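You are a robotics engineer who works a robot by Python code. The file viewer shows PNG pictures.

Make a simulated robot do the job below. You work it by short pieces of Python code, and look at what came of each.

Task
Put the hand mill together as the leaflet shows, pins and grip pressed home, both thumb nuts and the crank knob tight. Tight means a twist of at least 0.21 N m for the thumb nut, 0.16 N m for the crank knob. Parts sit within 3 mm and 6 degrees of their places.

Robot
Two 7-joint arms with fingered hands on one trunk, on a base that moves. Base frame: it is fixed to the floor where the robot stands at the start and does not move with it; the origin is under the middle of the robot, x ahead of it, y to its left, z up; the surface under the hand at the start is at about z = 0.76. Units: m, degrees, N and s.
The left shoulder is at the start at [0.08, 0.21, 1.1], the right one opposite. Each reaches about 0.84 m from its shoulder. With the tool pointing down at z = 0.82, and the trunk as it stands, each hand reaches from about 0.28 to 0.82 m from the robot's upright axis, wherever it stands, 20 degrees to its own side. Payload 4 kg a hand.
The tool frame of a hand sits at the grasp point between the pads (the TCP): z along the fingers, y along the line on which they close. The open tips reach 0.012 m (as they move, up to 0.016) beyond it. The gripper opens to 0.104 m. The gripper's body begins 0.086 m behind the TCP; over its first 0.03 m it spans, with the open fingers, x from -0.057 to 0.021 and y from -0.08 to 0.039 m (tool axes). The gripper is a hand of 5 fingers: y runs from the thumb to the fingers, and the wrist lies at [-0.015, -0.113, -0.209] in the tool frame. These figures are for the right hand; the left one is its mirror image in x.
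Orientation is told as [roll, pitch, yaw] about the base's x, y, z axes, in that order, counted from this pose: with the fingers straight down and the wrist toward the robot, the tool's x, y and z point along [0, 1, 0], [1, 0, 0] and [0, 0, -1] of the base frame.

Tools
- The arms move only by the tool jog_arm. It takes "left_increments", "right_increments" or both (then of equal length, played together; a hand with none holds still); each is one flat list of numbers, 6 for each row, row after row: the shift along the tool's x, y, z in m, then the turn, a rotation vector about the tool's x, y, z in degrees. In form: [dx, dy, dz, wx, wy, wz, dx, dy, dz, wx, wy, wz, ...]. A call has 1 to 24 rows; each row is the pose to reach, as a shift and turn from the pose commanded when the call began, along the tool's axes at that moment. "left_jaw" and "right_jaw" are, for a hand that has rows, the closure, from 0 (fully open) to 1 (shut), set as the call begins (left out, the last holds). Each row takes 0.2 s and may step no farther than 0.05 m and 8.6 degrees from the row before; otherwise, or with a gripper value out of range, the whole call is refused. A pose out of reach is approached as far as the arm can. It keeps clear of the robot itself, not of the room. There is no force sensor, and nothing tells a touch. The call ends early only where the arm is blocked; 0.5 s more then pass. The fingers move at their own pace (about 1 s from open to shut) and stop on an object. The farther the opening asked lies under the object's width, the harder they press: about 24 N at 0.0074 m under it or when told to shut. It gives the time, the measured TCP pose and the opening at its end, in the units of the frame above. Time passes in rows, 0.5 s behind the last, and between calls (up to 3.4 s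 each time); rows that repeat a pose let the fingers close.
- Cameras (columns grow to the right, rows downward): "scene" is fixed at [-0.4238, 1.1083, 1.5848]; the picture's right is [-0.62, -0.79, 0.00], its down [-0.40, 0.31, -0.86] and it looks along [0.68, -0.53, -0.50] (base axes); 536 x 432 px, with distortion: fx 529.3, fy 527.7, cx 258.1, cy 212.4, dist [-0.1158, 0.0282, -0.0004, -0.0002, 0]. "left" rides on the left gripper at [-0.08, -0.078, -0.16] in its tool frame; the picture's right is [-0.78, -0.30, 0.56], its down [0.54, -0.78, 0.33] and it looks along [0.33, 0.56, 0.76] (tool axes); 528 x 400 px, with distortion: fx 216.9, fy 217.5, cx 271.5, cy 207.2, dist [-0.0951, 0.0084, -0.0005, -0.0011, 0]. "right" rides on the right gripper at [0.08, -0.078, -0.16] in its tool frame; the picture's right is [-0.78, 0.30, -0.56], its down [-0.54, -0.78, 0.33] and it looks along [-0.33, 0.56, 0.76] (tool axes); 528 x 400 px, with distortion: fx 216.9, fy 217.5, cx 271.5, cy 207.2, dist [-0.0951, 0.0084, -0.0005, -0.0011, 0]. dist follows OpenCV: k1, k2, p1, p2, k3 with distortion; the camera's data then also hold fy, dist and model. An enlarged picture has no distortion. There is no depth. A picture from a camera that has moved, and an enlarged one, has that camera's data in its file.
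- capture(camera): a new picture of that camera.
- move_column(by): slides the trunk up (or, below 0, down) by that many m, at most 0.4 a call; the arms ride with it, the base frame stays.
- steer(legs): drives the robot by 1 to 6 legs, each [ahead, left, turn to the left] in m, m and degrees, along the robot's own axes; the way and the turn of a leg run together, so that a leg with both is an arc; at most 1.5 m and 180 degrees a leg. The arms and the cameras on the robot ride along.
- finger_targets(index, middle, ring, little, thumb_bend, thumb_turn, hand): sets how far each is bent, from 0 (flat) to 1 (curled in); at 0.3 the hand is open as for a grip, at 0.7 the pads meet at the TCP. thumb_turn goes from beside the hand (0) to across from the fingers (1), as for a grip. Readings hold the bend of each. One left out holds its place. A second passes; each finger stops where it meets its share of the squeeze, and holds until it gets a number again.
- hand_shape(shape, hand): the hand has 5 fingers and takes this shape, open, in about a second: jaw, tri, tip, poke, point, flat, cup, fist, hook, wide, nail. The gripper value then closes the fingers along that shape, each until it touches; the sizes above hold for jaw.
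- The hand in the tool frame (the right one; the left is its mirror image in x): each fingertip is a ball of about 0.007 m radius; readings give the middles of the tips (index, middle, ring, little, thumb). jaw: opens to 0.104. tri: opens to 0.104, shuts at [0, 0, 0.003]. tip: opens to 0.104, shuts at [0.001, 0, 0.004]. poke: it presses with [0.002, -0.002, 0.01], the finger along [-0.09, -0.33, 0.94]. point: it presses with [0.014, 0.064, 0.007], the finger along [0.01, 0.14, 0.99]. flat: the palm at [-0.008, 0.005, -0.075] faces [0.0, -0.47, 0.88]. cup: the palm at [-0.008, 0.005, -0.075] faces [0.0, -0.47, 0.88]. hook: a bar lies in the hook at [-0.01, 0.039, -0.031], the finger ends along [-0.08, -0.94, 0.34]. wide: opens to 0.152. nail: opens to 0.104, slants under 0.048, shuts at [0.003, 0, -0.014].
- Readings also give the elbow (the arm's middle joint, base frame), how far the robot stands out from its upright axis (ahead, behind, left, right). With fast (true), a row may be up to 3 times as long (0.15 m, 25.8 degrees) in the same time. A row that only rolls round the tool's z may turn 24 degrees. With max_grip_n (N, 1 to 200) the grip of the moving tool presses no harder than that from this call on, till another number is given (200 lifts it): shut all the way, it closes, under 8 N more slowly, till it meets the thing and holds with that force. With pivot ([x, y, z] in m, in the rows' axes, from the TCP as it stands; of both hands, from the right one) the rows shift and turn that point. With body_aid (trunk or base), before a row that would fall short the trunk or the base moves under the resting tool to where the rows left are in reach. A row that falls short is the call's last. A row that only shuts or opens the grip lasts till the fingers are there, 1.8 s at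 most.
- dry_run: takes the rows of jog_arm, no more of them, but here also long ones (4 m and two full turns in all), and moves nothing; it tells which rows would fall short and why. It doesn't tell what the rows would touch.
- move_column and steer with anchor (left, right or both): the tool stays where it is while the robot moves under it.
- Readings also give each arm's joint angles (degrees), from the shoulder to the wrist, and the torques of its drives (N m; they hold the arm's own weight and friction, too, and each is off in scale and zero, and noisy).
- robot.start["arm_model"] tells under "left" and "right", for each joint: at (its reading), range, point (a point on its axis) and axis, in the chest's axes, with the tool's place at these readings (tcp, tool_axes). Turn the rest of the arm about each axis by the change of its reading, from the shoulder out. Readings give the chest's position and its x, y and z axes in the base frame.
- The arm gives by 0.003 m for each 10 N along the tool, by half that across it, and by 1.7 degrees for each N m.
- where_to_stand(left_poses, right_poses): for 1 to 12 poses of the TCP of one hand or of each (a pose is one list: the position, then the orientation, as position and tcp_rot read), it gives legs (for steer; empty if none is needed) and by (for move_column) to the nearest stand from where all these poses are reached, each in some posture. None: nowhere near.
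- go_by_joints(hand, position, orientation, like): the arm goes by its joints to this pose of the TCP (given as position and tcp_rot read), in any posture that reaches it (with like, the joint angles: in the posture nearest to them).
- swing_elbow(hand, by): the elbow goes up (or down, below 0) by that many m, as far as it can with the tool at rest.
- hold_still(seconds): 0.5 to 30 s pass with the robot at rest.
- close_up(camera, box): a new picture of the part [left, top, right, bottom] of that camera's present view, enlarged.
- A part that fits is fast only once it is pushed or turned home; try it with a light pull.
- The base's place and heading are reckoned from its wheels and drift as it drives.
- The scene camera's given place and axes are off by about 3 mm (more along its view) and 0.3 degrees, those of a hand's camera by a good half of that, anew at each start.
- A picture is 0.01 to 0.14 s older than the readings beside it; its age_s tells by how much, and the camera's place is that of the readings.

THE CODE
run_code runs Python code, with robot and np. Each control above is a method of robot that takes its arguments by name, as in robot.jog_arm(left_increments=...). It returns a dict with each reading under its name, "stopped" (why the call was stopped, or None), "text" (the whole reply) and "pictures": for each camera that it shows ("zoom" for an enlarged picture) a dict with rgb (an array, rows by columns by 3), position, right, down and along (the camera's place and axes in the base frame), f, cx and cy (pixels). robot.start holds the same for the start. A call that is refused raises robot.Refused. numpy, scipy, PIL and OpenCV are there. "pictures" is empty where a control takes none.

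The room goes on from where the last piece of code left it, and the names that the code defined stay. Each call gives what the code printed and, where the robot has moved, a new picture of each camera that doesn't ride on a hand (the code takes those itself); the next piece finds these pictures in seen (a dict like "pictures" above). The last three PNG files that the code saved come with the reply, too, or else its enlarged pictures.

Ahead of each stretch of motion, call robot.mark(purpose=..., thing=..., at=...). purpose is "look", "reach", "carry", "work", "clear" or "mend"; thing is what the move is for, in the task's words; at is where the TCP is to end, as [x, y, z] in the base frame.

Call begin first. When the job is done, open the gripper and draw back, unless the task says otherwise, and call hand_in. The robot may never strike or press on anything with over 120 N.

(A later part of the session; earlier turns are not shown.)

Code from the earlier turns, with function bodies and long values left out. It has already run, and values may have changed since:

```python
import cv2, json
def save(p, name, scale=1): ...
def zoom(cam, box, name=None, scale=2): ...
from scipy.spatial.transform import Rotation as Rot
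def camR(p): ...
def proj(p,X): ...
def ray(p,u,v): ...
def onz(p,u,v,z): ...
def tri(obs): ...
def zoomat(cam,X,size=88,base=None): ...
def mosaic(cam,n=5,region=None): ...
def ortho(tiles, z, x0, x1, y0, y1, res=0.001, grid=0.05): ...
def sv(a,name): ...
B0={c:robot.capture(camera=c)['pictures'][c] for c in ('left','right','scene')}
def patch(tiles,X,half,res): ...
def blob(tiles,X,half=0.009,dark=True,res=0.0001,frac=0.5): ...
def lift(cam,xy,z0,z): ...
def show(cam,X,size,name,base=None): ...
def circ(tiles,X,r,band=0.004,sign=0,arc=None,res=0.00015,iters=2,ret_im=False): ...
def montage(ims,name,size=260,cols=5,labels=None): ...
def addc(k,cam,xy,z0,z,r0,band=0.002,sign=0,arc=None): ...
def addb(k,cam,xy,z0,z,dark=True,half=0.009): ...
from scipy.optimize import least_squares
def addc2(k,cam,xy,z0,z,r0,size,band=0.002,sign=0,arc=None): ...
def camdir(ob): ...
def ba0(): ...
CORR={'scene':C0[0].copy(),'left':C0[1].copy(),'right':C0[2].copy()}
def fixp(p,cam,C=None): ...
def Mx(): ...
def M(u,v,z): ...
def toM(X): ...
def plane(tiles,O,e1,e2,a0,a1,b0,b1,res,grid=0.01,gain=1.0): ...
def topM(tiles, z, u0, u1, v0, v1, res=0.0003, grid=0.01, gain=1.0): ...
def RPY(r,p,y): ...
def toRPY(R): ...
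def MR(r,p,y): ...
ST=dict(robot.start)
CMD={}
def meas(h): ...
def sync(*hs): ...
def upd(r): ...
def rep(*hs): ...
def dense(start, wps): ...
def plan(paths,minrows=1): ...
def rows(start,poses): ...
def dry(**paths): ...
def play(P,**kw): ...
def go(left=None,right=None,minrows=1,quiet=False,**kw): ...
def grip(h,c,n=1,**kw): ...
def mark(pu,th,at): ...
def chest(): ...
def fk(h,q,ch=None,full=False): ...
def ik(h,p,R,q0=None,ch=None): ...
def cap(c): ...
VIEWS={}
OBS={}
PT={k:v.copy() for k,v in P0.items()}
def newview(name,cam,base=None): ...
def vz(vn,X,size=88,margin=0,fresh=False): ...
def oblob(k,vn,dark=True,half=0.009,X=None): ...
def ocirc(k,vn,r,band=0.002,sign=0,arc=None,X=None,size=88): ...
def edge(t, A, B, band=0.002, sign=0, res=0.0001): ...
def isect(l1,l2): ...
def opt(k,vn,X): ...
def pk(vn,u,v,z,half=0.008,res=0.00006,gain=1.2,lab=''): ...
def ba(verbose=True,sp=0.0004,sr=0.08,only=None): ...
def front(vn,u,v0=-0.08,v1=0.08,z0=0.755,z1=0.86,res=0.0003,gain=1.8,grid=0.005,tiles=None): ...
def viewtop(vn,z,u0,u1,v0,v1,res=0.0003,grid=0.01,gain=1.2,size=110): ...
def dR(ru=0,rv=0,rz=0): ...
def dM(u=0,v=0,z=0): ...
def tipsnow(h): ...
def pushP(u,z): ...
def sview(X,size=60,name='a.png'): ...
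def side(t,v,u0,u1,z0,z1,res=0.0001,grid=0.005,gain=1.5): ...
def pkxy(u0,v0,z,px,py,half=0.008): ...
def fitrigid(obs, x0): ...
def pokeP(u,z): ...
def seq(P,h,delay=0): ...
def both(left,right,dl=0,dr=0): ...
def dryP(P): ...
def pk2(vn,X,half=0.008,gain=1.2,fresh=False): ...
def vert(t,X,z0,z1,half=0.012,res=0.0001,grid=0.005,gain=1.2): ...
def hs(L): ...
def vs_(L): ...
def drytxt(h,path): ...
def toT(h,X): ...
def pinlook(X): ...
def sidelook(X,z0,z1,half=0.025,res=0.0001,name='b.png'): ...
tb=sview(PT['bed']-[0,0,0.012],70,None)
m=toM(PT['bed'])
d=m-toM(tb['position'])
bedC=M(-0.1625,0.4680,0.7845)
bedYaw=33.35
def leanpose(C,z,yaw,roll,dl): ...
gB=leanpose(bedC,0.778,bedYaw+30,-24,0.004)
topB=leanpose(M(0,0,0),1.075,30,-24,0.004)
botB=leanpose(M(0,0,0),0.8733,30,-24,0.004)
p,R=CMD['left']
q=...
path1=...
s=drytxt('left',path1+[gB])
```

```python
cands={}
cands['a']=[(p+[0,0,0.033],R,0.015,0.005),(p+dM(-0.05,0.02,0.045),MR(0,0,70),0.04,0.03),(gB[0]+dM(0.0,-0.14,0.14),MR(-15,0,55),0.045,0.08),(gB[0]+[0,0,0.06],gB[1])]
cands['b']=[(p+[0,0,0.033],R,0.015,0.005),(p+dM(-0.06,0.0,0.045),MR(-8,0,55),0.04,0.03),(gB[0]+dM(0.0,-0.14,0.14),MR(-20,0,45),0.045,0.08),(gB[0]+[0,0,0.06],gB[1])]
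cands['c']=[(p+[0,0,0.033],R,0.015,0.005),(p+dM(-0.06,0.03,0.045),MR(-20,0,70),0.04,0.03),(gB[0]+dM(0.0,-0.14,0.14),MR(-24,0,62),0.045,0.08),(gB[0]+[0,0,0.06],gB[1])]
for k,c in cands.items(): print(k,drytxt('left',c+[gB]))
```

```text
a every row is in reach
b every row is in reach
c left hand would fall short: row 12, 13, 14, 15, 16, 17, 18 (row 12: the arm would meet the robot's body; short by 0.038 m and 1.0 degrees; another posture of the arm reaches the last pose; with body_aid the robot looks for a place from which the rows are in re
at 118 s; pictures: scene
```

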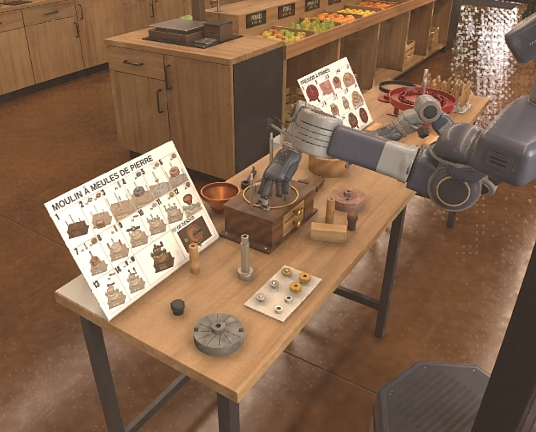

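```python
path1=[(p+[0,0,0.033],R,0.015,0.005),(p+dM(-0.06,0.0,0.055),MR(-8,0,55),0.04,0.03),(gB[0]+dM(0.0,-0.14,0.155),MR(-20,0,45),0.045,0.08),(gB[0]+[0,0,0.06],gB[1])]
s=drytxt('left',path1+[gB]); print(s)
if s.startswith('every'):
    mark('reach','bed stone',gB[0]+[0,0,0.06])
    go(left=path1)
    upd(robot.hand_shape(shape='wide',hand='left')); print(ST['left_fingertips'],ST['left_bend'],toM(ST['left_elbow']))
    newview('l14','left'); save(VIEWS['l14']['base'],'l.png',2)
    sidelook(M(-0.0495,0,0.87),0.85,0.89)
```

```text
every row is in reach
left M [-0.1678  0.4696  0.8383] rpyM [-24.1   0.1  63.2] errM mm [-1.7 -0.2  0.3] deg [-0.1 -0.  -0.2] w 0.0819 tri [0.38, 0.38, 0.95, 0.96, 0.39, 0.98]
    q [94.3, 32.3, -27.6, 96.9, 22.2, -81.9, 31.0] tau [1.23, 10.53, 0.61, 5.63, 0.14, 0.65, -0.3]
t 123.0 stopped None chest [0.0019, 0.0008, 1.1]
[[-0.0056, 0.082, -0.0143], [0.0109, 0.0811, -0.011], [0.0284, 0.0783, -0.0141], [0.0457, 0.0706, -0.0301], [0.0001, -0.0825, -0.0141]] [0.15, 0.18, 0.16, 0.1, 0.0, 1.0] [-0.4903  0.2616  0.8365]
at 124 s; pictures: scene, l.png, b.png
```

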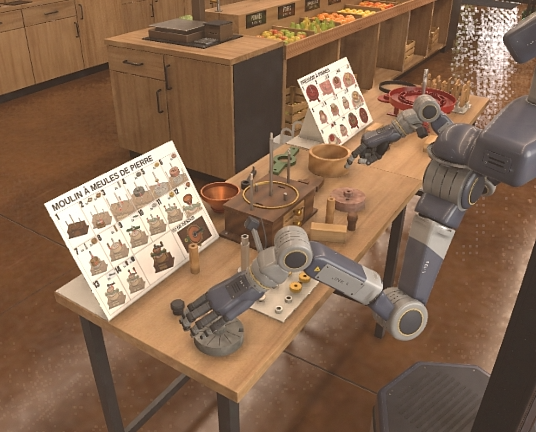

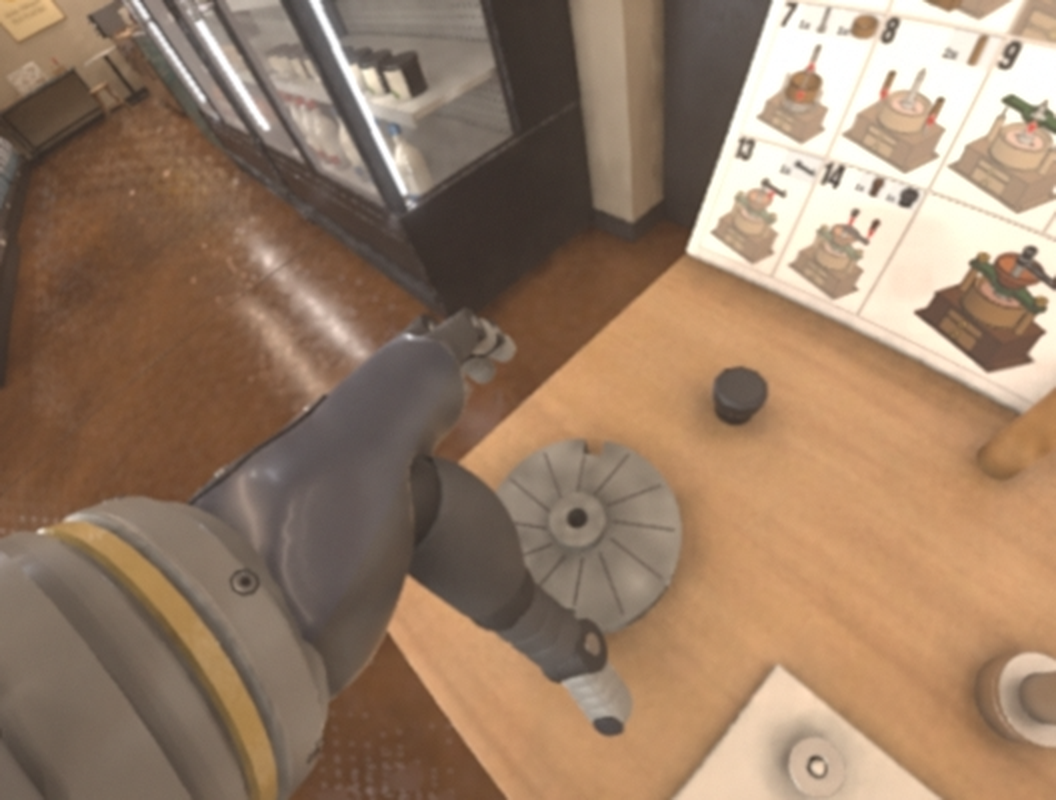

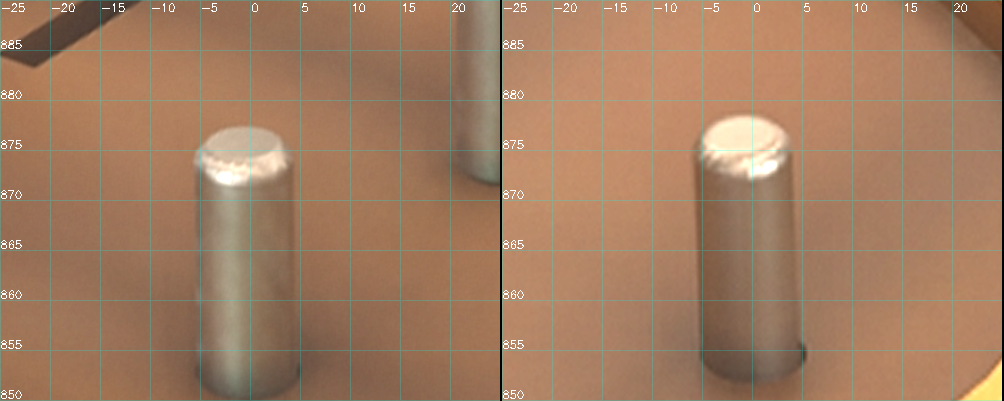

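```python
ims=[];labs=[]
oblob('bed','l14'); ocirc('w2','l14',0.012); ocirc('bedrim','l14',0.055,X=bedC,size=130)
c,dd,ob,q=circ(tb,bedC,0.055,0.003,res=0.0002); OBS[('bedrim','s')]=camdir(ob)
vz('l14',M(-0.023,0.448,0.785),88,fresh=True)
montage(ims,'b.png',200,6,labs)
ba(verbose=False); print(toM(PT['bed']),toM(PT['bedrim']))
bedC=PT['bedrim'].copy(); gB=leanpose(bedC,0.7785,bedYaw+30,-24,0.004)
mark('reach','bed stone',gB[0])
go(left=[(gB[0]+[0,0,0.015],gB[1],0.02,0.002),(gB[0]+dM(0.0008,0,0),gB[1],0.008)],left_jaw=0.16)
print(toM(tipsnow('left')[0]))
sview(bedC,80,'a.png');
```

```text
[-0.162   0.4664  0.797 ] [-0.1621  0.4665  0.7848]
left M [-0.1653  0.4691  0.7789] rpyM [-24.1   0.   63.2] errM mm [-0.4  0.8  0.4] deg [-0.  -0.1 -0.2] w 0.1278 wide [0.24, 0.24, 0.22, 0.15, 0.0, 1.0]
    q [92.2, 24.8, -24.7, 92.7, 19.2, -72.5, 25.9] tau [0.56, 10.63, 0.32, 6.49, 0.26, 0.61, -0.31]
t 125.5 stopped None chest [0.0019, 0.0007, 1.1004]
[[-0.1307  0.5299  0.785 ]
 [-0.1443  0.5366  0.777 ]
 [-0.1582  0.5455  0.774 ]
 [-0.1803  0.5519  0.787 ]
 [-0.1991  0.4063  0.783 ]]
at 126 s; pictures: scene, b.png, a.png
```

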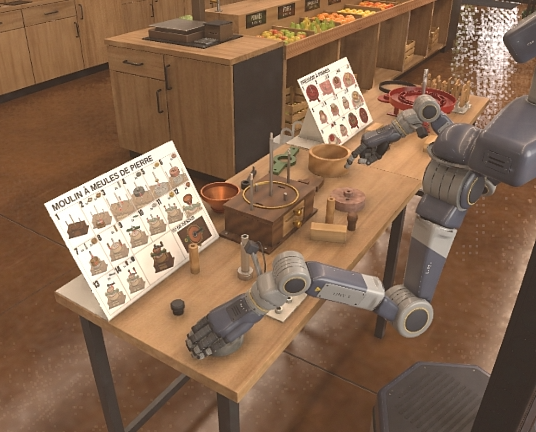

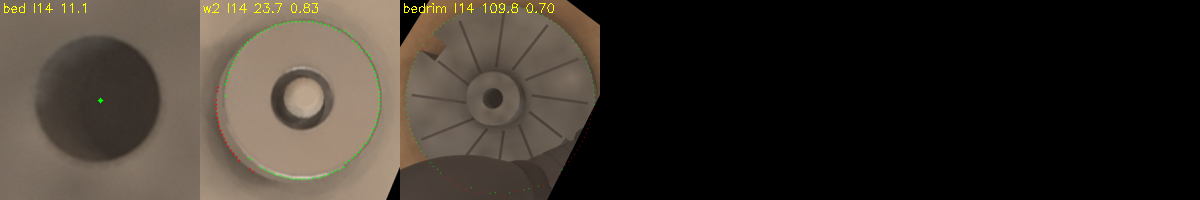

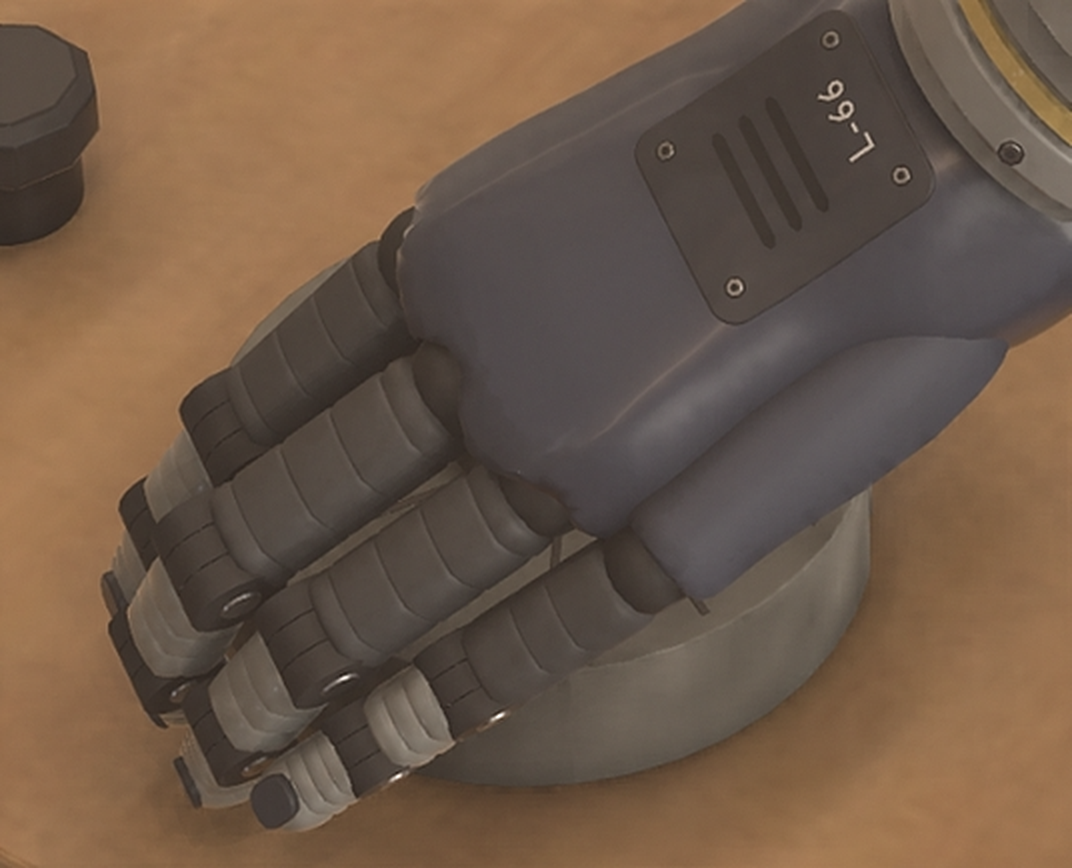

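```python
p,R=CMD['left']
mark('reach','bed stone',p-[0,0,0.001])
go(left=[(p-[0,0,0.001],R,0.004)],left_jaw=0.42,minrows=5,max_grip_n=200); print(ST['left_fingertips']); print(toM(tipsnow('left')[0]))
def stonelook(vn,C,name='a.png',r=0.055,hubz=0.012):
    newview(vn,'left'); t=vz(vn,C,170,fresh=True); m=toM(C)
    sv(topM(t,m[2],m[0]-0.065,m[0]+0.065,m[1]-0.065,m[1]+0.065,0.0002,0.01),name)
    c,dd,ob,q=circ(t,C,r,0.003,res=0.0002); print('rim',toM(c),round(dd,4),q)
    return t
stonelook('l15',bedC); sview(bedC,80,'b.png');
```

```text
left M [-0.1659  0.4665  0.7796] rpyM [-24.1   0.2  63.2] errM mm [-1.  -1.9  2.1] deg [-0.2  0.  -0.2] w 0.1006 wide [0.29, 0.3, 0.33, 0.33, 0.3, 0.97]
    q [92.2, 25.0, -24.6, 92.7, 19.5, -72.9, 25.8] tau [0.96, 9.92, 0.68, 4.93, -0.08, 0.92, -0.35]
t 127.3 stopped None chest [0.002, 0.0004, 1.1009]
[[-0.0059, 0.0609, 0.0017], [0.0107, 0.0599, 0.0031], [0.0278, 0.0561, -0.0002], [0.0439, 0.0553, -0.0182], [0.0011, -0.0603, 0.0016]]
[[-0.133   0.5201  0.779 ]
 [-0.1469  0.5258  0.771 ]
 [-0.1624  0.53    0.767 ]
 [-0.1825  0.539   0.777 ]
 [-0.1921  0.4144  0.777 ]]
rim [-0.1617  0.4664  0.7848] 0.1103 0.7416666666666667
at 127 s; pictures: scene, a.png, b.png
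```

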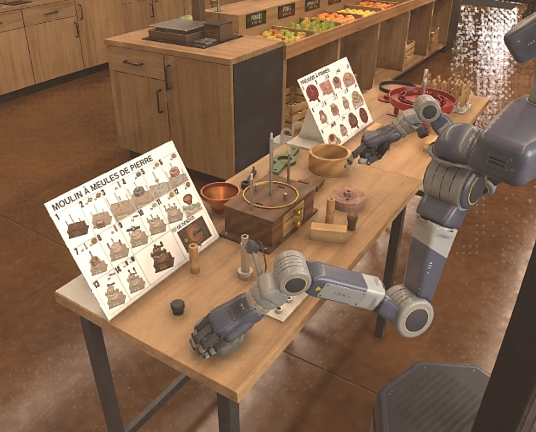

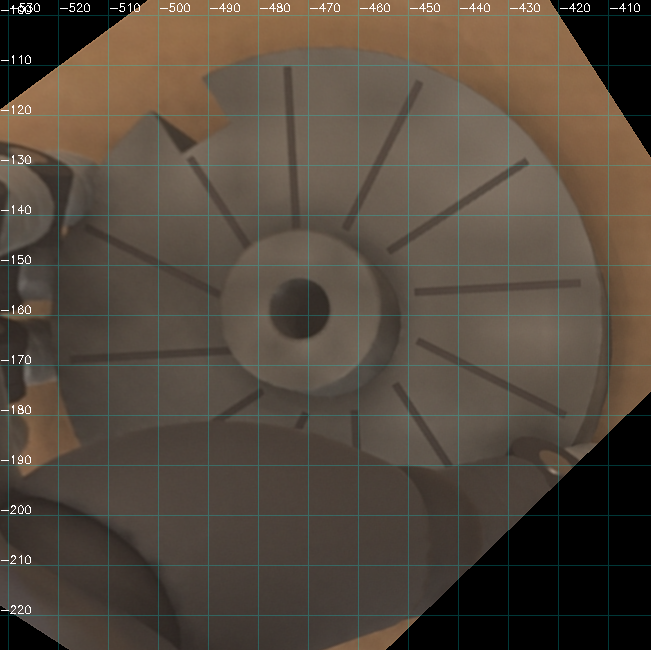

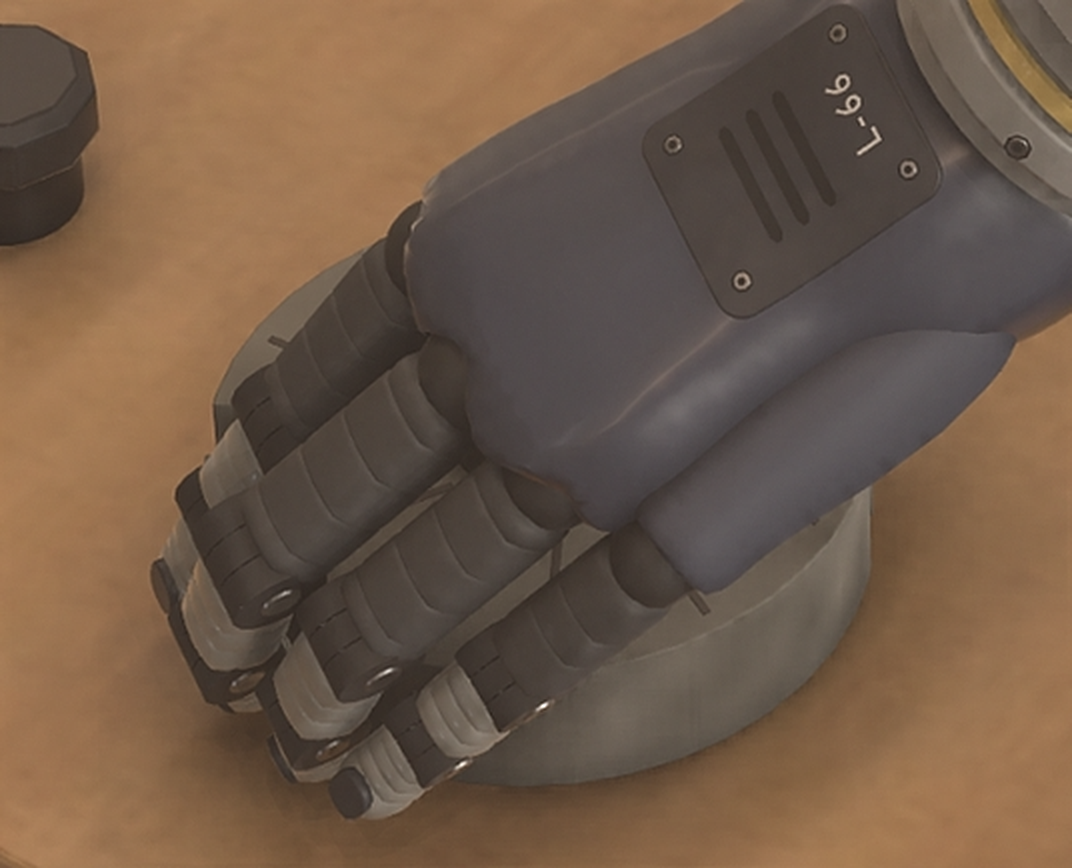

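```python
def hp(im):
    g=im.astype(np.float32).mean(2); return cv2.GaussianBlur(g,(0,0),1.0)-cv2.GaussianBlur(g,(0,0),6)
def ppatch(t,O,R,half,res):
    return plane(t,O,-R[:,1],R[:,0],-half,half-res/2,-half+res/2,half,res,grid=0)
class Ref:
    def __init__(s,h,t,C,Rm,pts,half=0.004,res=0.0001):
        s.h=h; s.half=half; s.res=res; s.pts=np.array(pts,float)
        s.T=[hp(ppatch(t,C+Rm@m,Rm,half+0.002,res))[20:-20,20:-20] for m in s.pts]
        p,R=meas(h); s.pT=R.T@(C-p); s.RT=R.T@Rm
    def pose(s):
        p,R=meas(s.h); return p+R@s.pT,R@s.RT
    def track(s,t,search=0.004,verbose=True,tiltsd=5.0):
        for it in range(2):
            C,Rm=s.pose(); obs=[]
            for m,T in zip(s.pts,s.T):
                I=hp(ppatch(t,C+Rm@m,Rm,s.half+search,s.res)); r=cv2.matchTemplate(I,T,cv2.TM_CCOEFF_NORMED); _,mx,_,(x,y)=cv2.minMaxLoc(r)
                if mx<0.6 or x in (0,r.shape[1]-1) or y in (0,r.shape[0]-1): continue
                dx=0.5*(r[y,x-1]-r[y,x+1])/(r[y,x-1]-2*r[y,x]+r[y,x+1]); dy=0.5*(r[y-1,x]-r[y+1,x])/(r[y-1,x]-2*r[y,x]+r[y+1,x])
                n=(r.shape[0]-1)/2; X=C+Rm@(m+np.array([-(y+dy-n)*s.res,-(x+dx-n)*s.res,0])); obs.append((X,m))
            o=t['position']
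            def f(x):
                R=Rot.from_rotvec(np.radians(x[3:])).as_matrix()@Rm; r=[]
                for X,m in obs:
                    w=(X-o)/np.linalg.norm(X-o); d=C+x[:3]/1000+R@m-o; r+=list((d-w*(d@w))*1e4)
                return np.r_[r,x[:3]/10,x[3:]/tiltsd]
            q=least_squares(f,np.zeros(6),loss='soft_l1'); x=q.x
            C=C+x[:3]/1000; Rm=Rot.from_rotvec(np.radians(x[3:])).as_matrix()@Rm
            p,R=meas(s.h); s.pT=R.T@(C-p); s.RT=R.T@Rm; search=0.0015
        if verbose: print('n',len(obs),'/',len(s.pts),'rms mm',round(float(np.sqrt(np.mean(q.fun[:-6]**2))*0.17),3),'C',(toM(C)*1000).round(1),'rot(u,v,z)',np.degrees(Rot.from_matrix(Mx().T@Rm).as_rotvec()).round(2),'inTool',(s.pT*1000).round(1))
        return C,Rm
t=VIEWS['l15']['tiles'][-1]
c,dd,ob,q=circ(t,bedC,0.055,0.003,res=0.0002)
Rs=Mx()@Rot.from_euler('z',bedYaw,degrees=True).as_matrix()
m0=toM(bedC)
def px2m(x,y): return Rs.T@(M(m0[0]+0.065-y*0.0002,m0[1]+0.065-x*0.0002,m0[2])-c)
pts=[px2m(*a) for a in ((288,68),(420,82),(527,160),(580,283),(566,414),(296,222),(346,228),(390,250),(416,292),(418,341),(396,385),(88,228),(72,359),(191,157),(354,410))]
hole,_,_=blob(t,bedC+[0,0,0.012]); print(toM(c),toM(hole)); pts.append(Rs.T@(hole-c))
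refB=Ref('left',t,c,Rs,pts)
a=pk('l15',m0[0]+0.0435*np.cos(np.radians(bedYaw)),m0[1]+0.0435*np.sin(np.radians(bedYaw)),m0[2],0.012,0.024/267); sv(a,'b.png')
p,R=CMD['left']; tgt=p+[0,0,0.04]
mark('carry','bed stone',tgt)
go(left=[(p+[0,0,0.008],R,0.006,0.002),(tgt,R,0.02)]); print(ST['left_fingertips'])
newview('l16','left'); t=vz('l16',refB.pose()[0],170,fresh=True); refB.track(t); save(t,'a.png',2)
```

```text
[-0.1617  0.4664  0.7848] [-0.1614  0.4663  0.7968]
left M [-0.164   0.4675  0.818 ] rpyM [-24.    0.1  63.2] errM mm [ 0.8 -0.8  0.5] deg [-0.1  0.  -0.1] w 0.1003 wide [0.29, 0.3, 0.33, 0.33, 0.3, 0.97]
    q [91.0, 29.0, -23.4, 95.8, 19.8, -79.3, 28.2] tau [1.06, 13.11, 1.48, 8.49, 0.55, 1.56, -0.16]
t 129.0 stopped None chest [0.0031, 0.0024, 1.1006]
[[-0.0059, 0.0609, 0.0017], [0.0116, 0.0601, 0.0036], [0.0278, 0.0561, -0.0002], [0.0439, 0.0553, -0.0182], [-0.0002, -0.0589, 0.0013]]
n 16 / 16 rms mm 0.169 C [-159.2  467.9  820.4] rot(u,v,z) [ 1.78  1.54 34.  ] inTool [-4.7  2.5 -0.6]
at 129 s; pictures: scene, b.png, a.png
```

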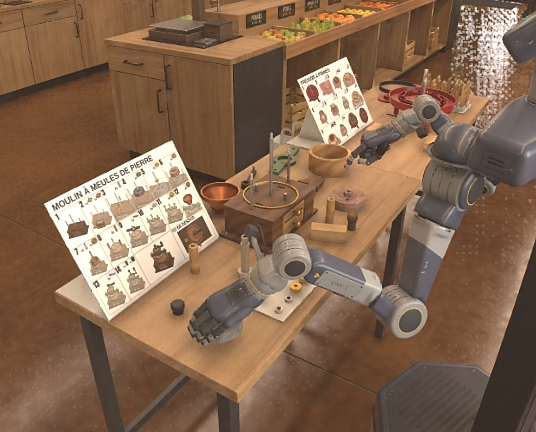

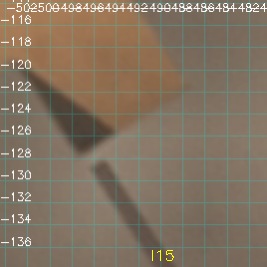

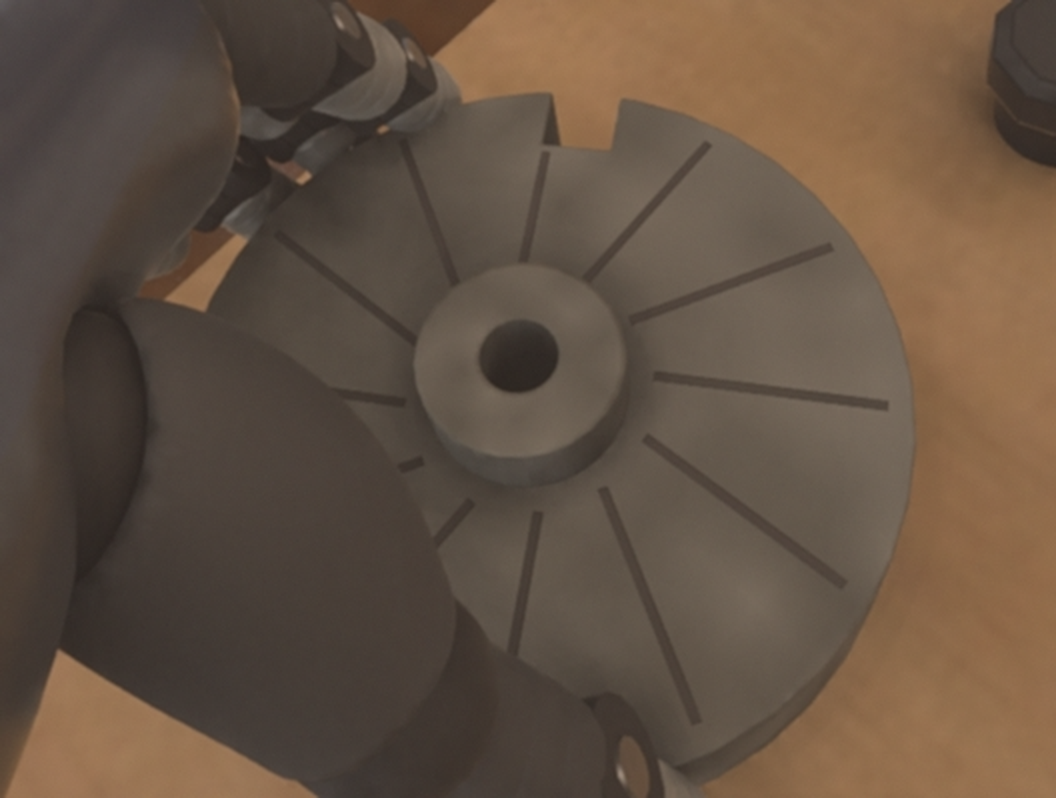

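```python
mark('carry','bed stone',CMD['left'][0])
upd(robot.hold_still(seconds=2.0)); print(ST['left_fingertips'],ST['t'])
newview('l16','left'); t=vz('l16',refB.pose()[0],170,fresh=True); refB.track(t)
sview(bedC+[0,0,0.03],80,'b.png');
```

```text
[[-0.0059, 0.0609, 0.0017], [0.011, 0.0597, 0.0037], [0.0278, 0.0561, -0.0002], [0.0439, 0.0553, -0.0182], [0.0002, -0.0589, 0.0009]] 131.0
n 16 / 16 rms mm 0.149 C [-160.3  466.3  820.2] rot(u,v,z) [ 2.    1.44 33.41] inTool [-5.8 -0.4  0.3]
at 131 s; pictures: scene, b.png
```

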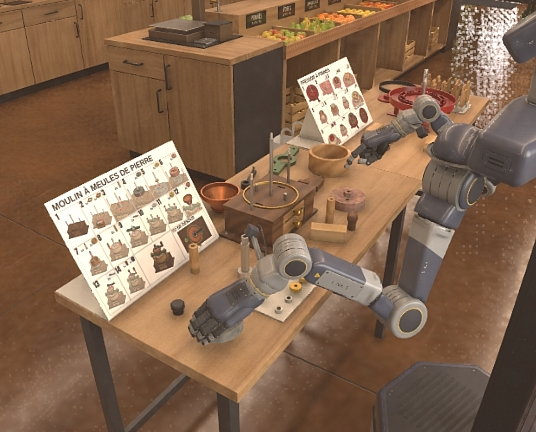

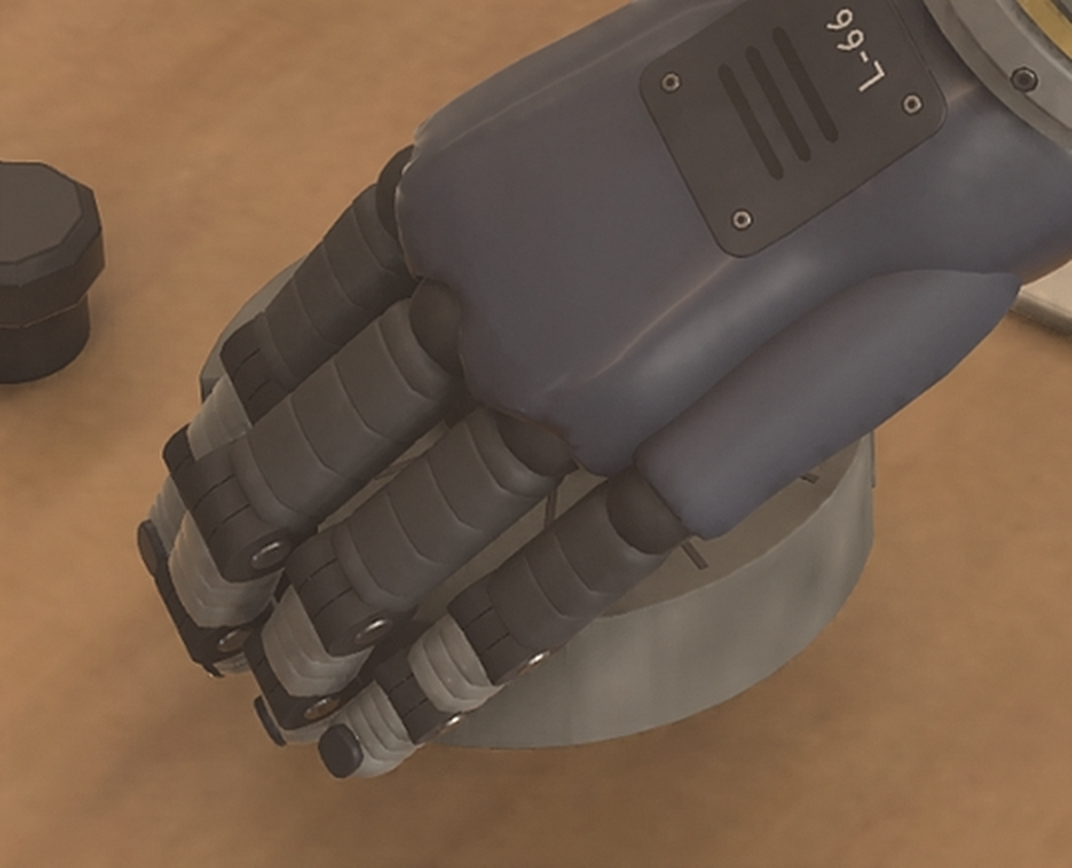

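```python
MOUNT={}
for h in ('left','right'):
    p0=np.array(robot.start[h+'_position']); R0_=RPY(*robot.start[h+'_tcp_rot']); b=B0[h]
    MOUNT[h]=(R0_.T@(b['position']-p0),R0_.T@camR(b).T); print(MOUNT[h][0])
def tcpof(vn):
    V=VIEWS[vn]; h=V['cam']; f=V['fix']; c=CORR[h]
    Rc=camR(f).T@Rot.from_rotvec(c[3:]).as_matrix().T; oc=f['position']-Rc@c[:3]
    R=Rc@MOUNT[h][1].T; return oc-R@MOUNT[h][0],R
_nv=newview
def newview(name,cam,base=None):
    V=_nv(name,cam,base)
    if cam!='scene': V['tcp']=tcpof(name)[0]
    return V
def retool(ref,vn,C,Rm): p,R=tcpof(vn); ref.pT=R.T@(C-p); ref.RT=R.T@Rm
def track(ref,vn,size=170,t=None,**kw):
    p,R=tcpof(vn); h=ref.h; old=(ST[h+'_position'],ST[h+'_tcp_rot']); ST[h+'_position']=p; ST[h+'_tcp_rot']=toRPY(R)
    try:
        t=t or vz(vn,ref.pose()[0],size,fresh=True); out=ref.track(t,**kw)
    finally: ST[h+'_position'],ST[h+'_tcp_rot']=old
    return out
retool(refB,'l15',c,Rs); print('ref',refB.pT*1000)
track(refB,'l16',t=VIEWS['l16']['tiles'][-1])
newview('l16','left'); track(refB,'l16');
```

```text
[-0.0792 -0.0774 -0.1582]
[ 0.0795 -0.0782 -0.1606]
ref [-5.4485  1.5842 -1.0219]
n 16 / 16 rms mm 0.147 C [-160.3  466.3  820.2] rot(u,v,z) [ 2.01  1.46 33.41] inTool [-5.   1.7  0.4]
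n 16 / 16 rms mm 0.146 C [-160.3  466.3  820.3] rot(u,v,z) [ 1.94  1.43 33.4 ] inTool [-5.   1.7  0.4]
at 131 s; pictures: 605_zoom.png
```

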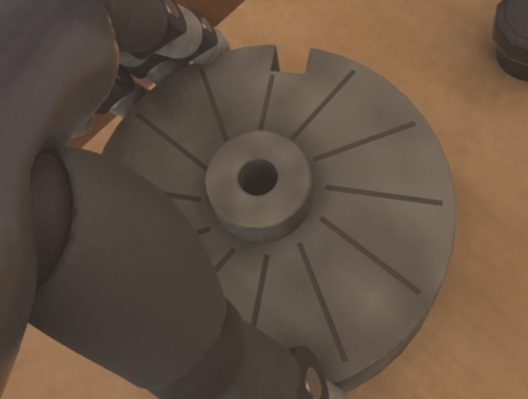

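```python
MOUNT['left']=(np.array([-0.08,-0.078,-0.16]),MOUNT['left'][1]); MOUNT['right']=(np.array([0.08,-0.078,-0.16]),MOUNT['right'][1])
Cn,Rn_=track(refB,'l16',t=VIEWS['l16']['tiles'][-1])
def toolfor(ref,C,Rm): R=Rm@ref.RT.T; return np.array(C)-R@ref.pT,R
def RZ(d): return Mx()@Rot.from_euler('z',d,degrees=True).as_matrix()
topB=toolfor(refB,M(0,0,1.0464+0.006+0.025),RZ(0))
print(toM(topB[0]),toRPY(topB[1]))
p,R=CMD['left']
path=[(p+dM(0,-0.01,0.13),R,0.035,0.08),(topB[0]+dM(-0.045,0.14,0.018),topB[1],0.04,0.06),(topB[0]+[0,0,0.012],topB[1],0.03,0.006),(topB[0],topB[1],0.008)]
s=drytxt('left',path+[toolfor(refB,M(0,0,0.88),RZ(0))]); print(s)
if s.startswith('every'):
    mark('carry','bed stone',topB[0])
    go(left=path); print(ST['left_fingertips'])
    newview('l17','left'); newview('r17','right'); track(refB,'l17')
    save(VIEWS['l17']['base'],'l.png',2); save(VIEWS['r17']['base'],'r.png',2); sview(M(0,0,1.05),90,'a.png')
```

```text
n 16 / 16 rms mm 0.149 C [-160.3  466.3  820.3] rot(u,v,z) [ 1.95  1.44 33.4 ] inTool [-5.8  1.2 -1.3]
[-0.0033  0.0034  1.0736] [-26.297    0.4193  48.2854]
every row is in reach
left M [-0.0025  0.0023  1.0728] rpyM [-26.3   0.4  29.6] errM mm [ 0.8 -1.1 -0.8] deg [ 0. -0.  0.] w 0.0995 wide [0.3, 0.3, 0.33, 0.33, 0.3, 0.97]
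    q [44.0, 87.1, -52.6, 89.4, 48.0, -99.5, 84.4] tau [1.21, 15.85, 5.54, 1.93, -1.16, 1.16, -0.08]
t 135.7 stopped None chest [0.0034, 0.0012, 1.1006]
[[-0.005, 0.0601, 0.0025], [0.0118, 0.0575, 0.0037], [0.0278, 0.0561, -0.0002], [0.0439, 0.0553, -0.0182], [-0.0003, -0.0605, 0.0009]]
n 16 / 16 rms mm 0.438 C [  -0.4   -0.2 1072.8] rot(u,v,z) [ 3.42  2.37 -0.3 ] inTool [-5.4  0.1  0.7]
at 136 s; pictures: scene, l.png, r.png, a.png
```

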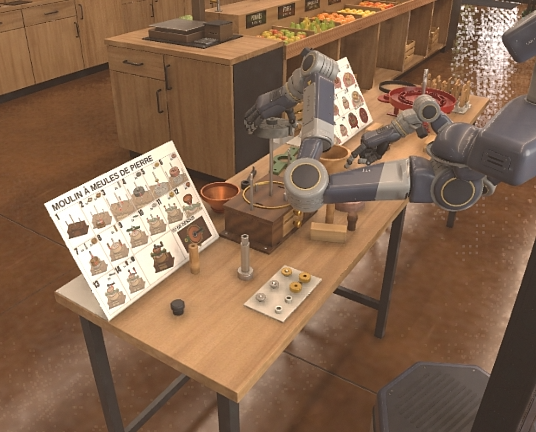

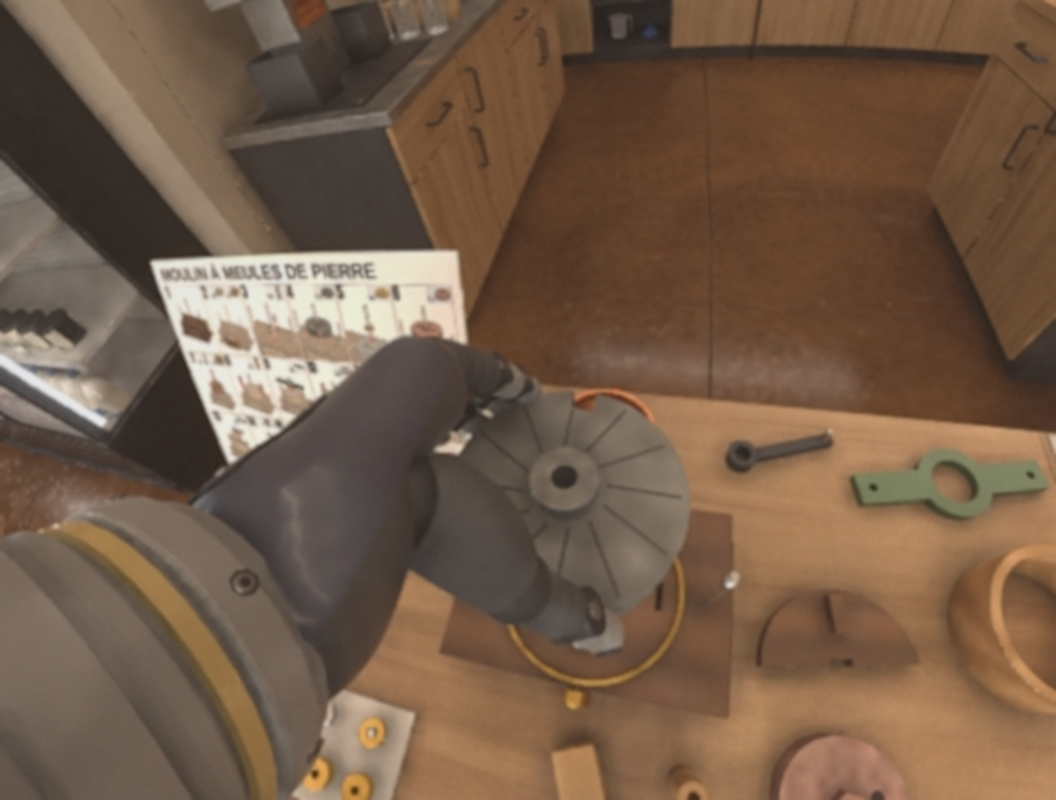

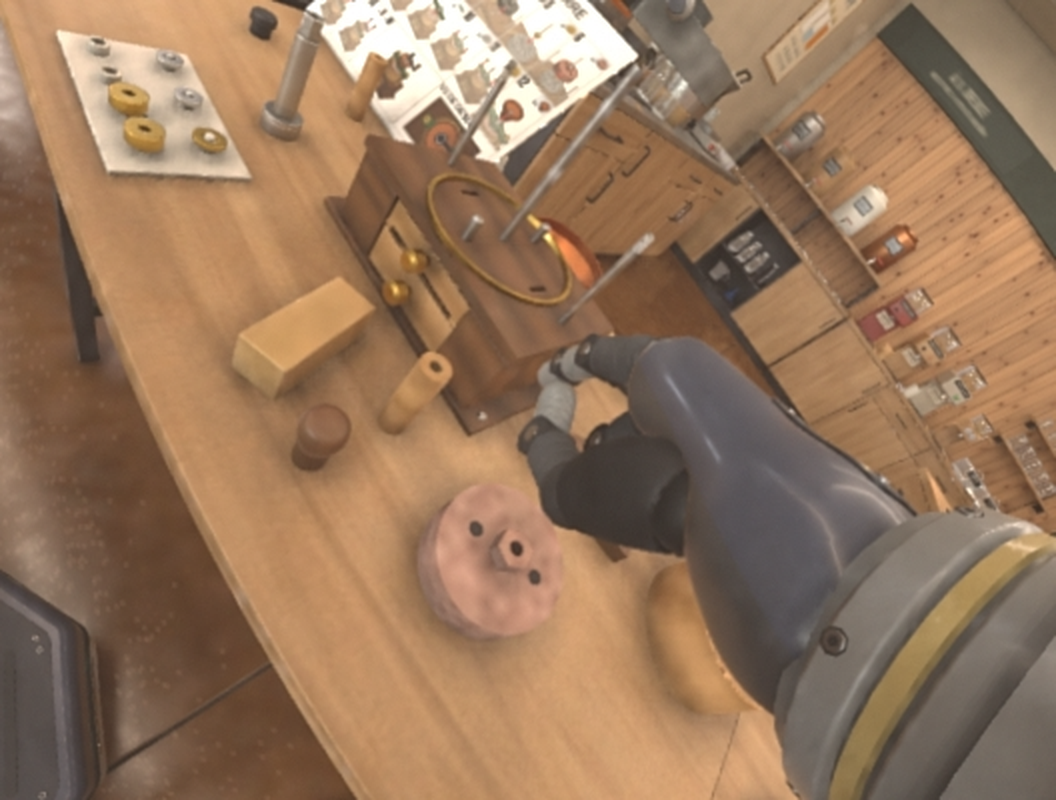

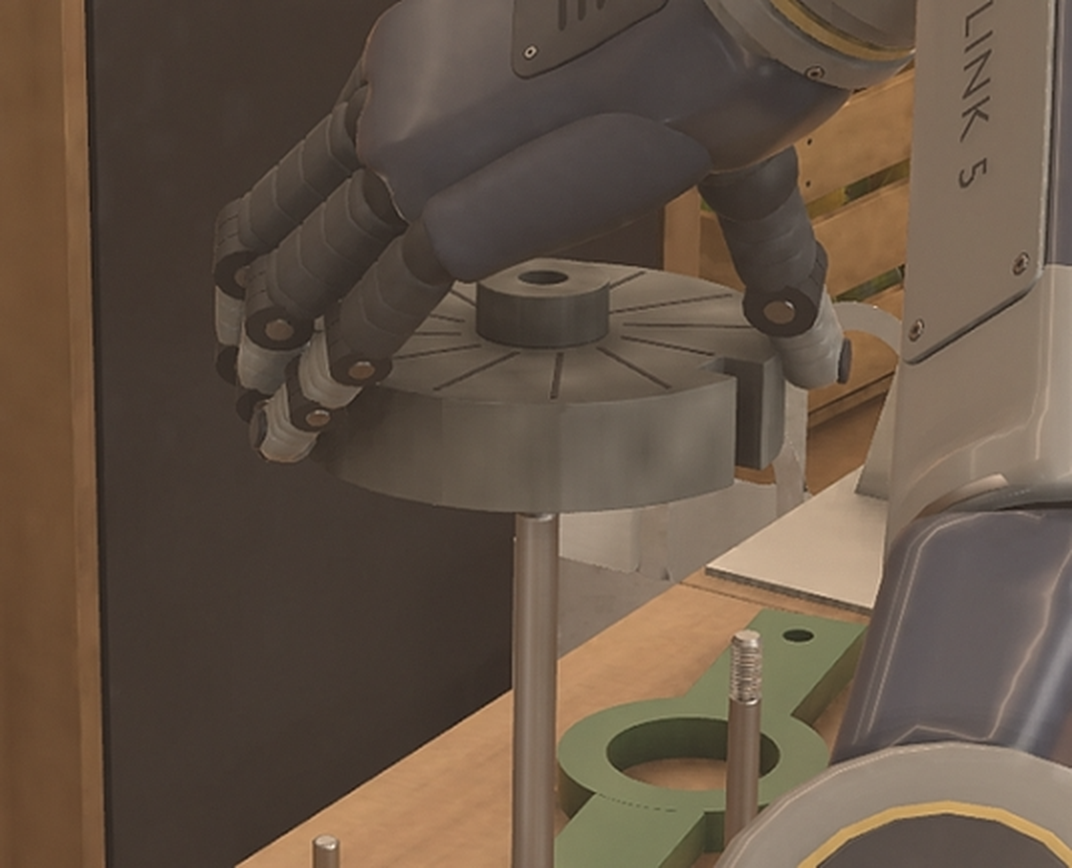

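```python
def overlay(t,curves,name=None,scale=2):
    im=cv2.resize(t['rgb'].astype(np.uint8),None,fx=scale,fy=scale,interpolation=cv2.INTER_CUBIC)
    for P in curves:
        for u,v in proj(t,P): cv2.circle(im,(int(round(((u+0.5)*scale-0.5)*16)),int(round(((v+0.5)*scale-0.5)*16))),14,(0,255,0),-1,cv2.LINE_AA,4)
    if name: sv(im,name)
    return im
def ringpts(C,Rm,r,z,n=48): a=np.linspace(0,2*np.pi,n,endpoint=False); return C+np.c_[r*np.cos(a),r*np.sin(a),np.full(n,z)]@Rm.T
def stonecurves(C,Rm): return [ringpts(C,Rm,0.055,0,90),ringpts(C,Rm,0.055,-0.025,90),ringpts(C,Rm,0.015,0.012,24),ringpts(C,Rm,0.0057,0.012,12),ringpts(C,Rm,0.0057,-0.025,12)]
ims=[];labs=[]
oblob('slR','l17',half=0.016); oblob('brL','l17'); oblob('brR','l17'); ocirc('wB','l17',0.014); ocirc('ring','l17',0.080,sign=-1,arc=[(140,290)],size=130)
for k in ('runL','runR','nut1','nut2'): oblob(k,'r17')
oblob('slL','r17',half=0.016);oblob('slR','r17',half=0.016)
ba(verbose=False)
C,Rm=track(refB,'l17',tiltsd=10)
ts=sview(M(0,0,1.06),60,None); tr=vz('r17',M(0,0,1.05),100,fresh=True)
rod=[ringpts(M(0,0,1.0464),np.eye(3),0.003,0,10),ringpts(M(0,0,1.032),np.eye(3),0.005,0,10)]
overlay(ts,stonecurves(C,Rm)+rod,'a.png'); overlay(tr,stonecurves(C,Rm)+rod,'b.png');
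```

```text
n 16 / 16 rms mm 0.44 C [   0.2   -0.9 1072.5] rot(u,v,z) [ 3.39  2.31 -0.34] inTool [-5.4  0.2  1.7]
at 136 s; pictures: a.png, b.png
```

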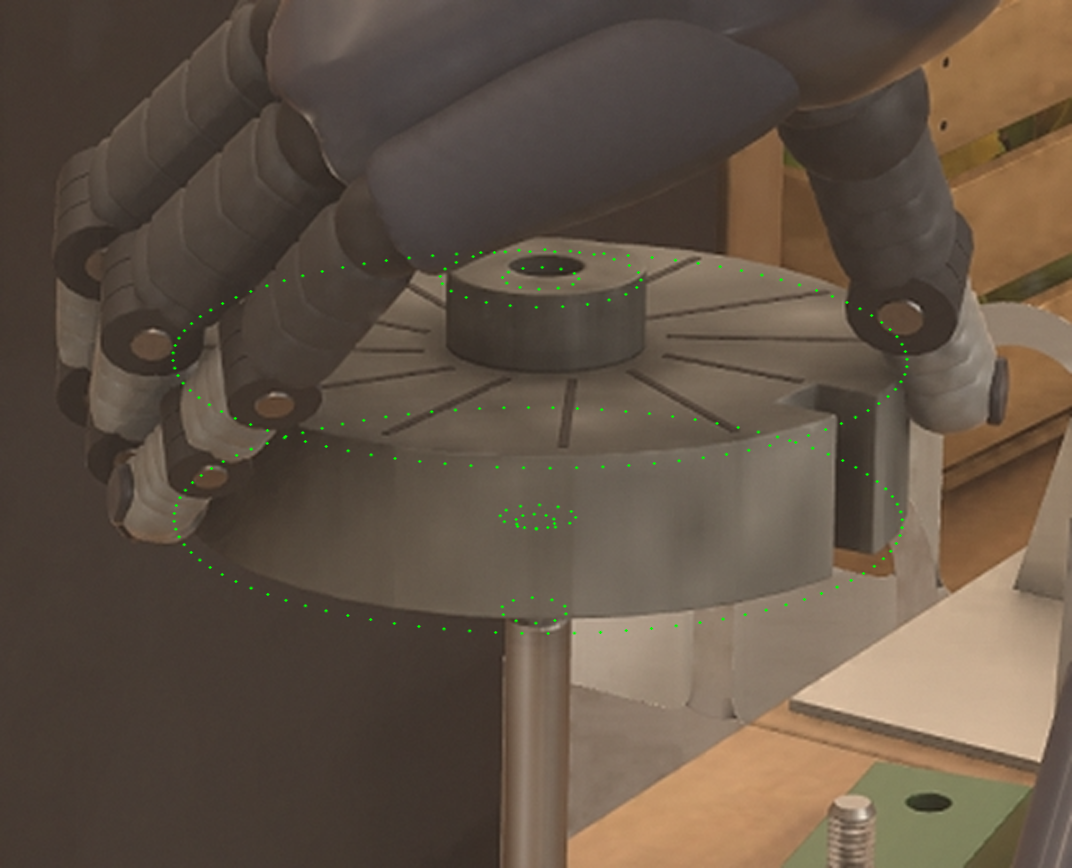

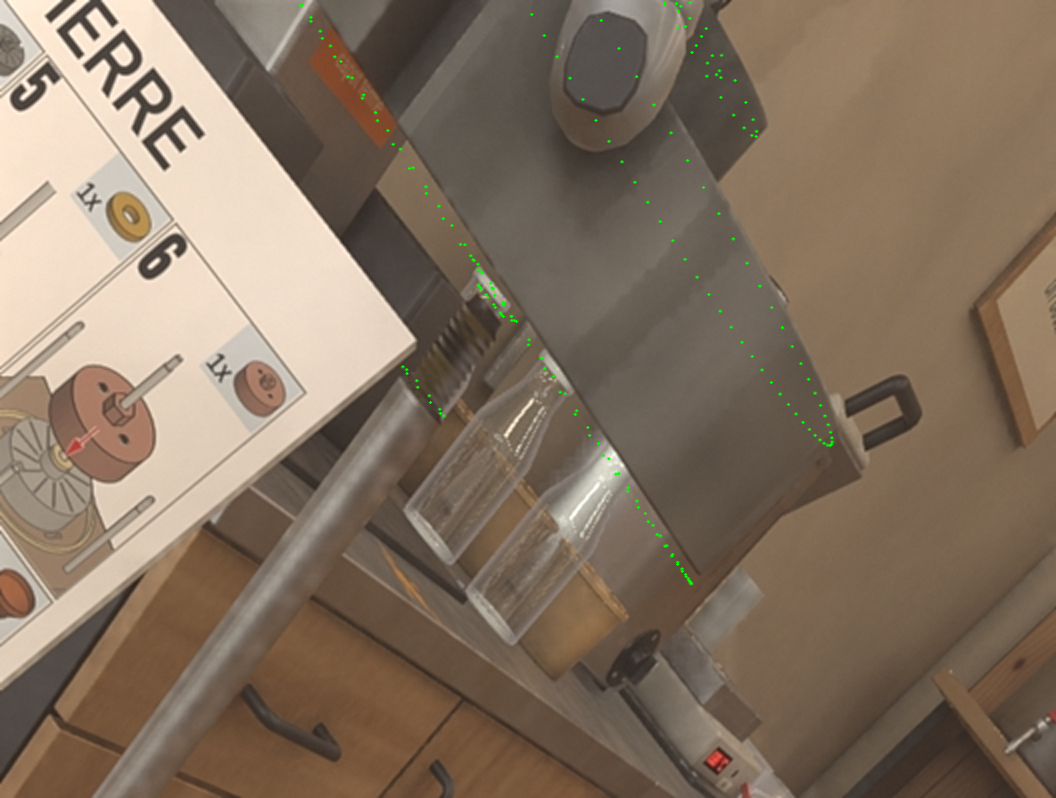

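```python
def rotabout(pose,piv,Rd,shift=0):
    p,R=pose; return piv+Rd@(p-piv)+shift,Rd@R
piv=M(-0.0016,0.0002,1.0495)
tg=rotabout(CMD['left'],piv,dR(-3.4,-2.3,0.3),dM(0.0016,-0.0002,-0.0012))
mark('carry','bed stone',tg[0])
go(left=[(tg[0],tg[1],0.008)]); print(ST['left_fingertips'])
def look_stone(zc):
    newview('l17','left'); newview('r17','right')
    oblob('brL','l17'); oblob('brR','l17'); oblob('slR','l17',half=0.016); ocirc('wB','l17',0.014)
    for k in list(OBS):
        if k[1]=='l17' and k[0] not in ('brL','brR','slR','wB'): OBS.pop(k)
        if k[1]=='r17': OBS.pop(k)
    for k in ('runL','runR','nut2'): oblob(k,'r17')
    oblob('slL','r17',half=0.016);oblob('slR','r17',half=0.016)
    ba(verbose=False)
    C,Rm=track(refB,'l17',tiltsd=10)
    ts=sview(M(0,0,zc),60,None); tr=vz('r17',M(0,0,zc),100,fresh=True)
    overlay(ts,stonecurves(C,Rm)+rod,'a.png'); overlay(tr,stonecurves(C,Rm)+rod,'b.png'); return C,Rm
C,Rm=look_stone(1.055)
```

```text
left M [-0.0025  0.0047  1.0711] rpyM [-30.3   0.   29.8] errM mm [ 0.1  0.1 -1. ] deg [ 0.1 -0.  -0.1] w 0.0998 wide [0.31, 0.31, 0.33, 0.33, 0.3, 0.98]
    q [45.8, 84.5, -51.7, 92.5, 46.6, -97.1, 86.0] tau [0.58, 16.22, 6.14, 1.3, -0.93, 1.14, -0.17]
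t 136.7 stopped None chest [0.0033, 0.0014, 1.1006]
[[-0.0047, 0.0587, 0.0026], [0.0118, 0.0575, 0.0037], [0.0278, 0.0561, -0.0002], [0.0439, 0.0553, -0.0182], [0.0017, -0.0605, 0.0005]]
n 15 / 16 rms mm 0.426 C [   0.4    1.  1072.8] rot(u,v,z) [ 0.79 -0.04 -0.53] inTool [-4.9 -0.2  0.6]
at 137 s; pictures: scene, a.png, b.png
```

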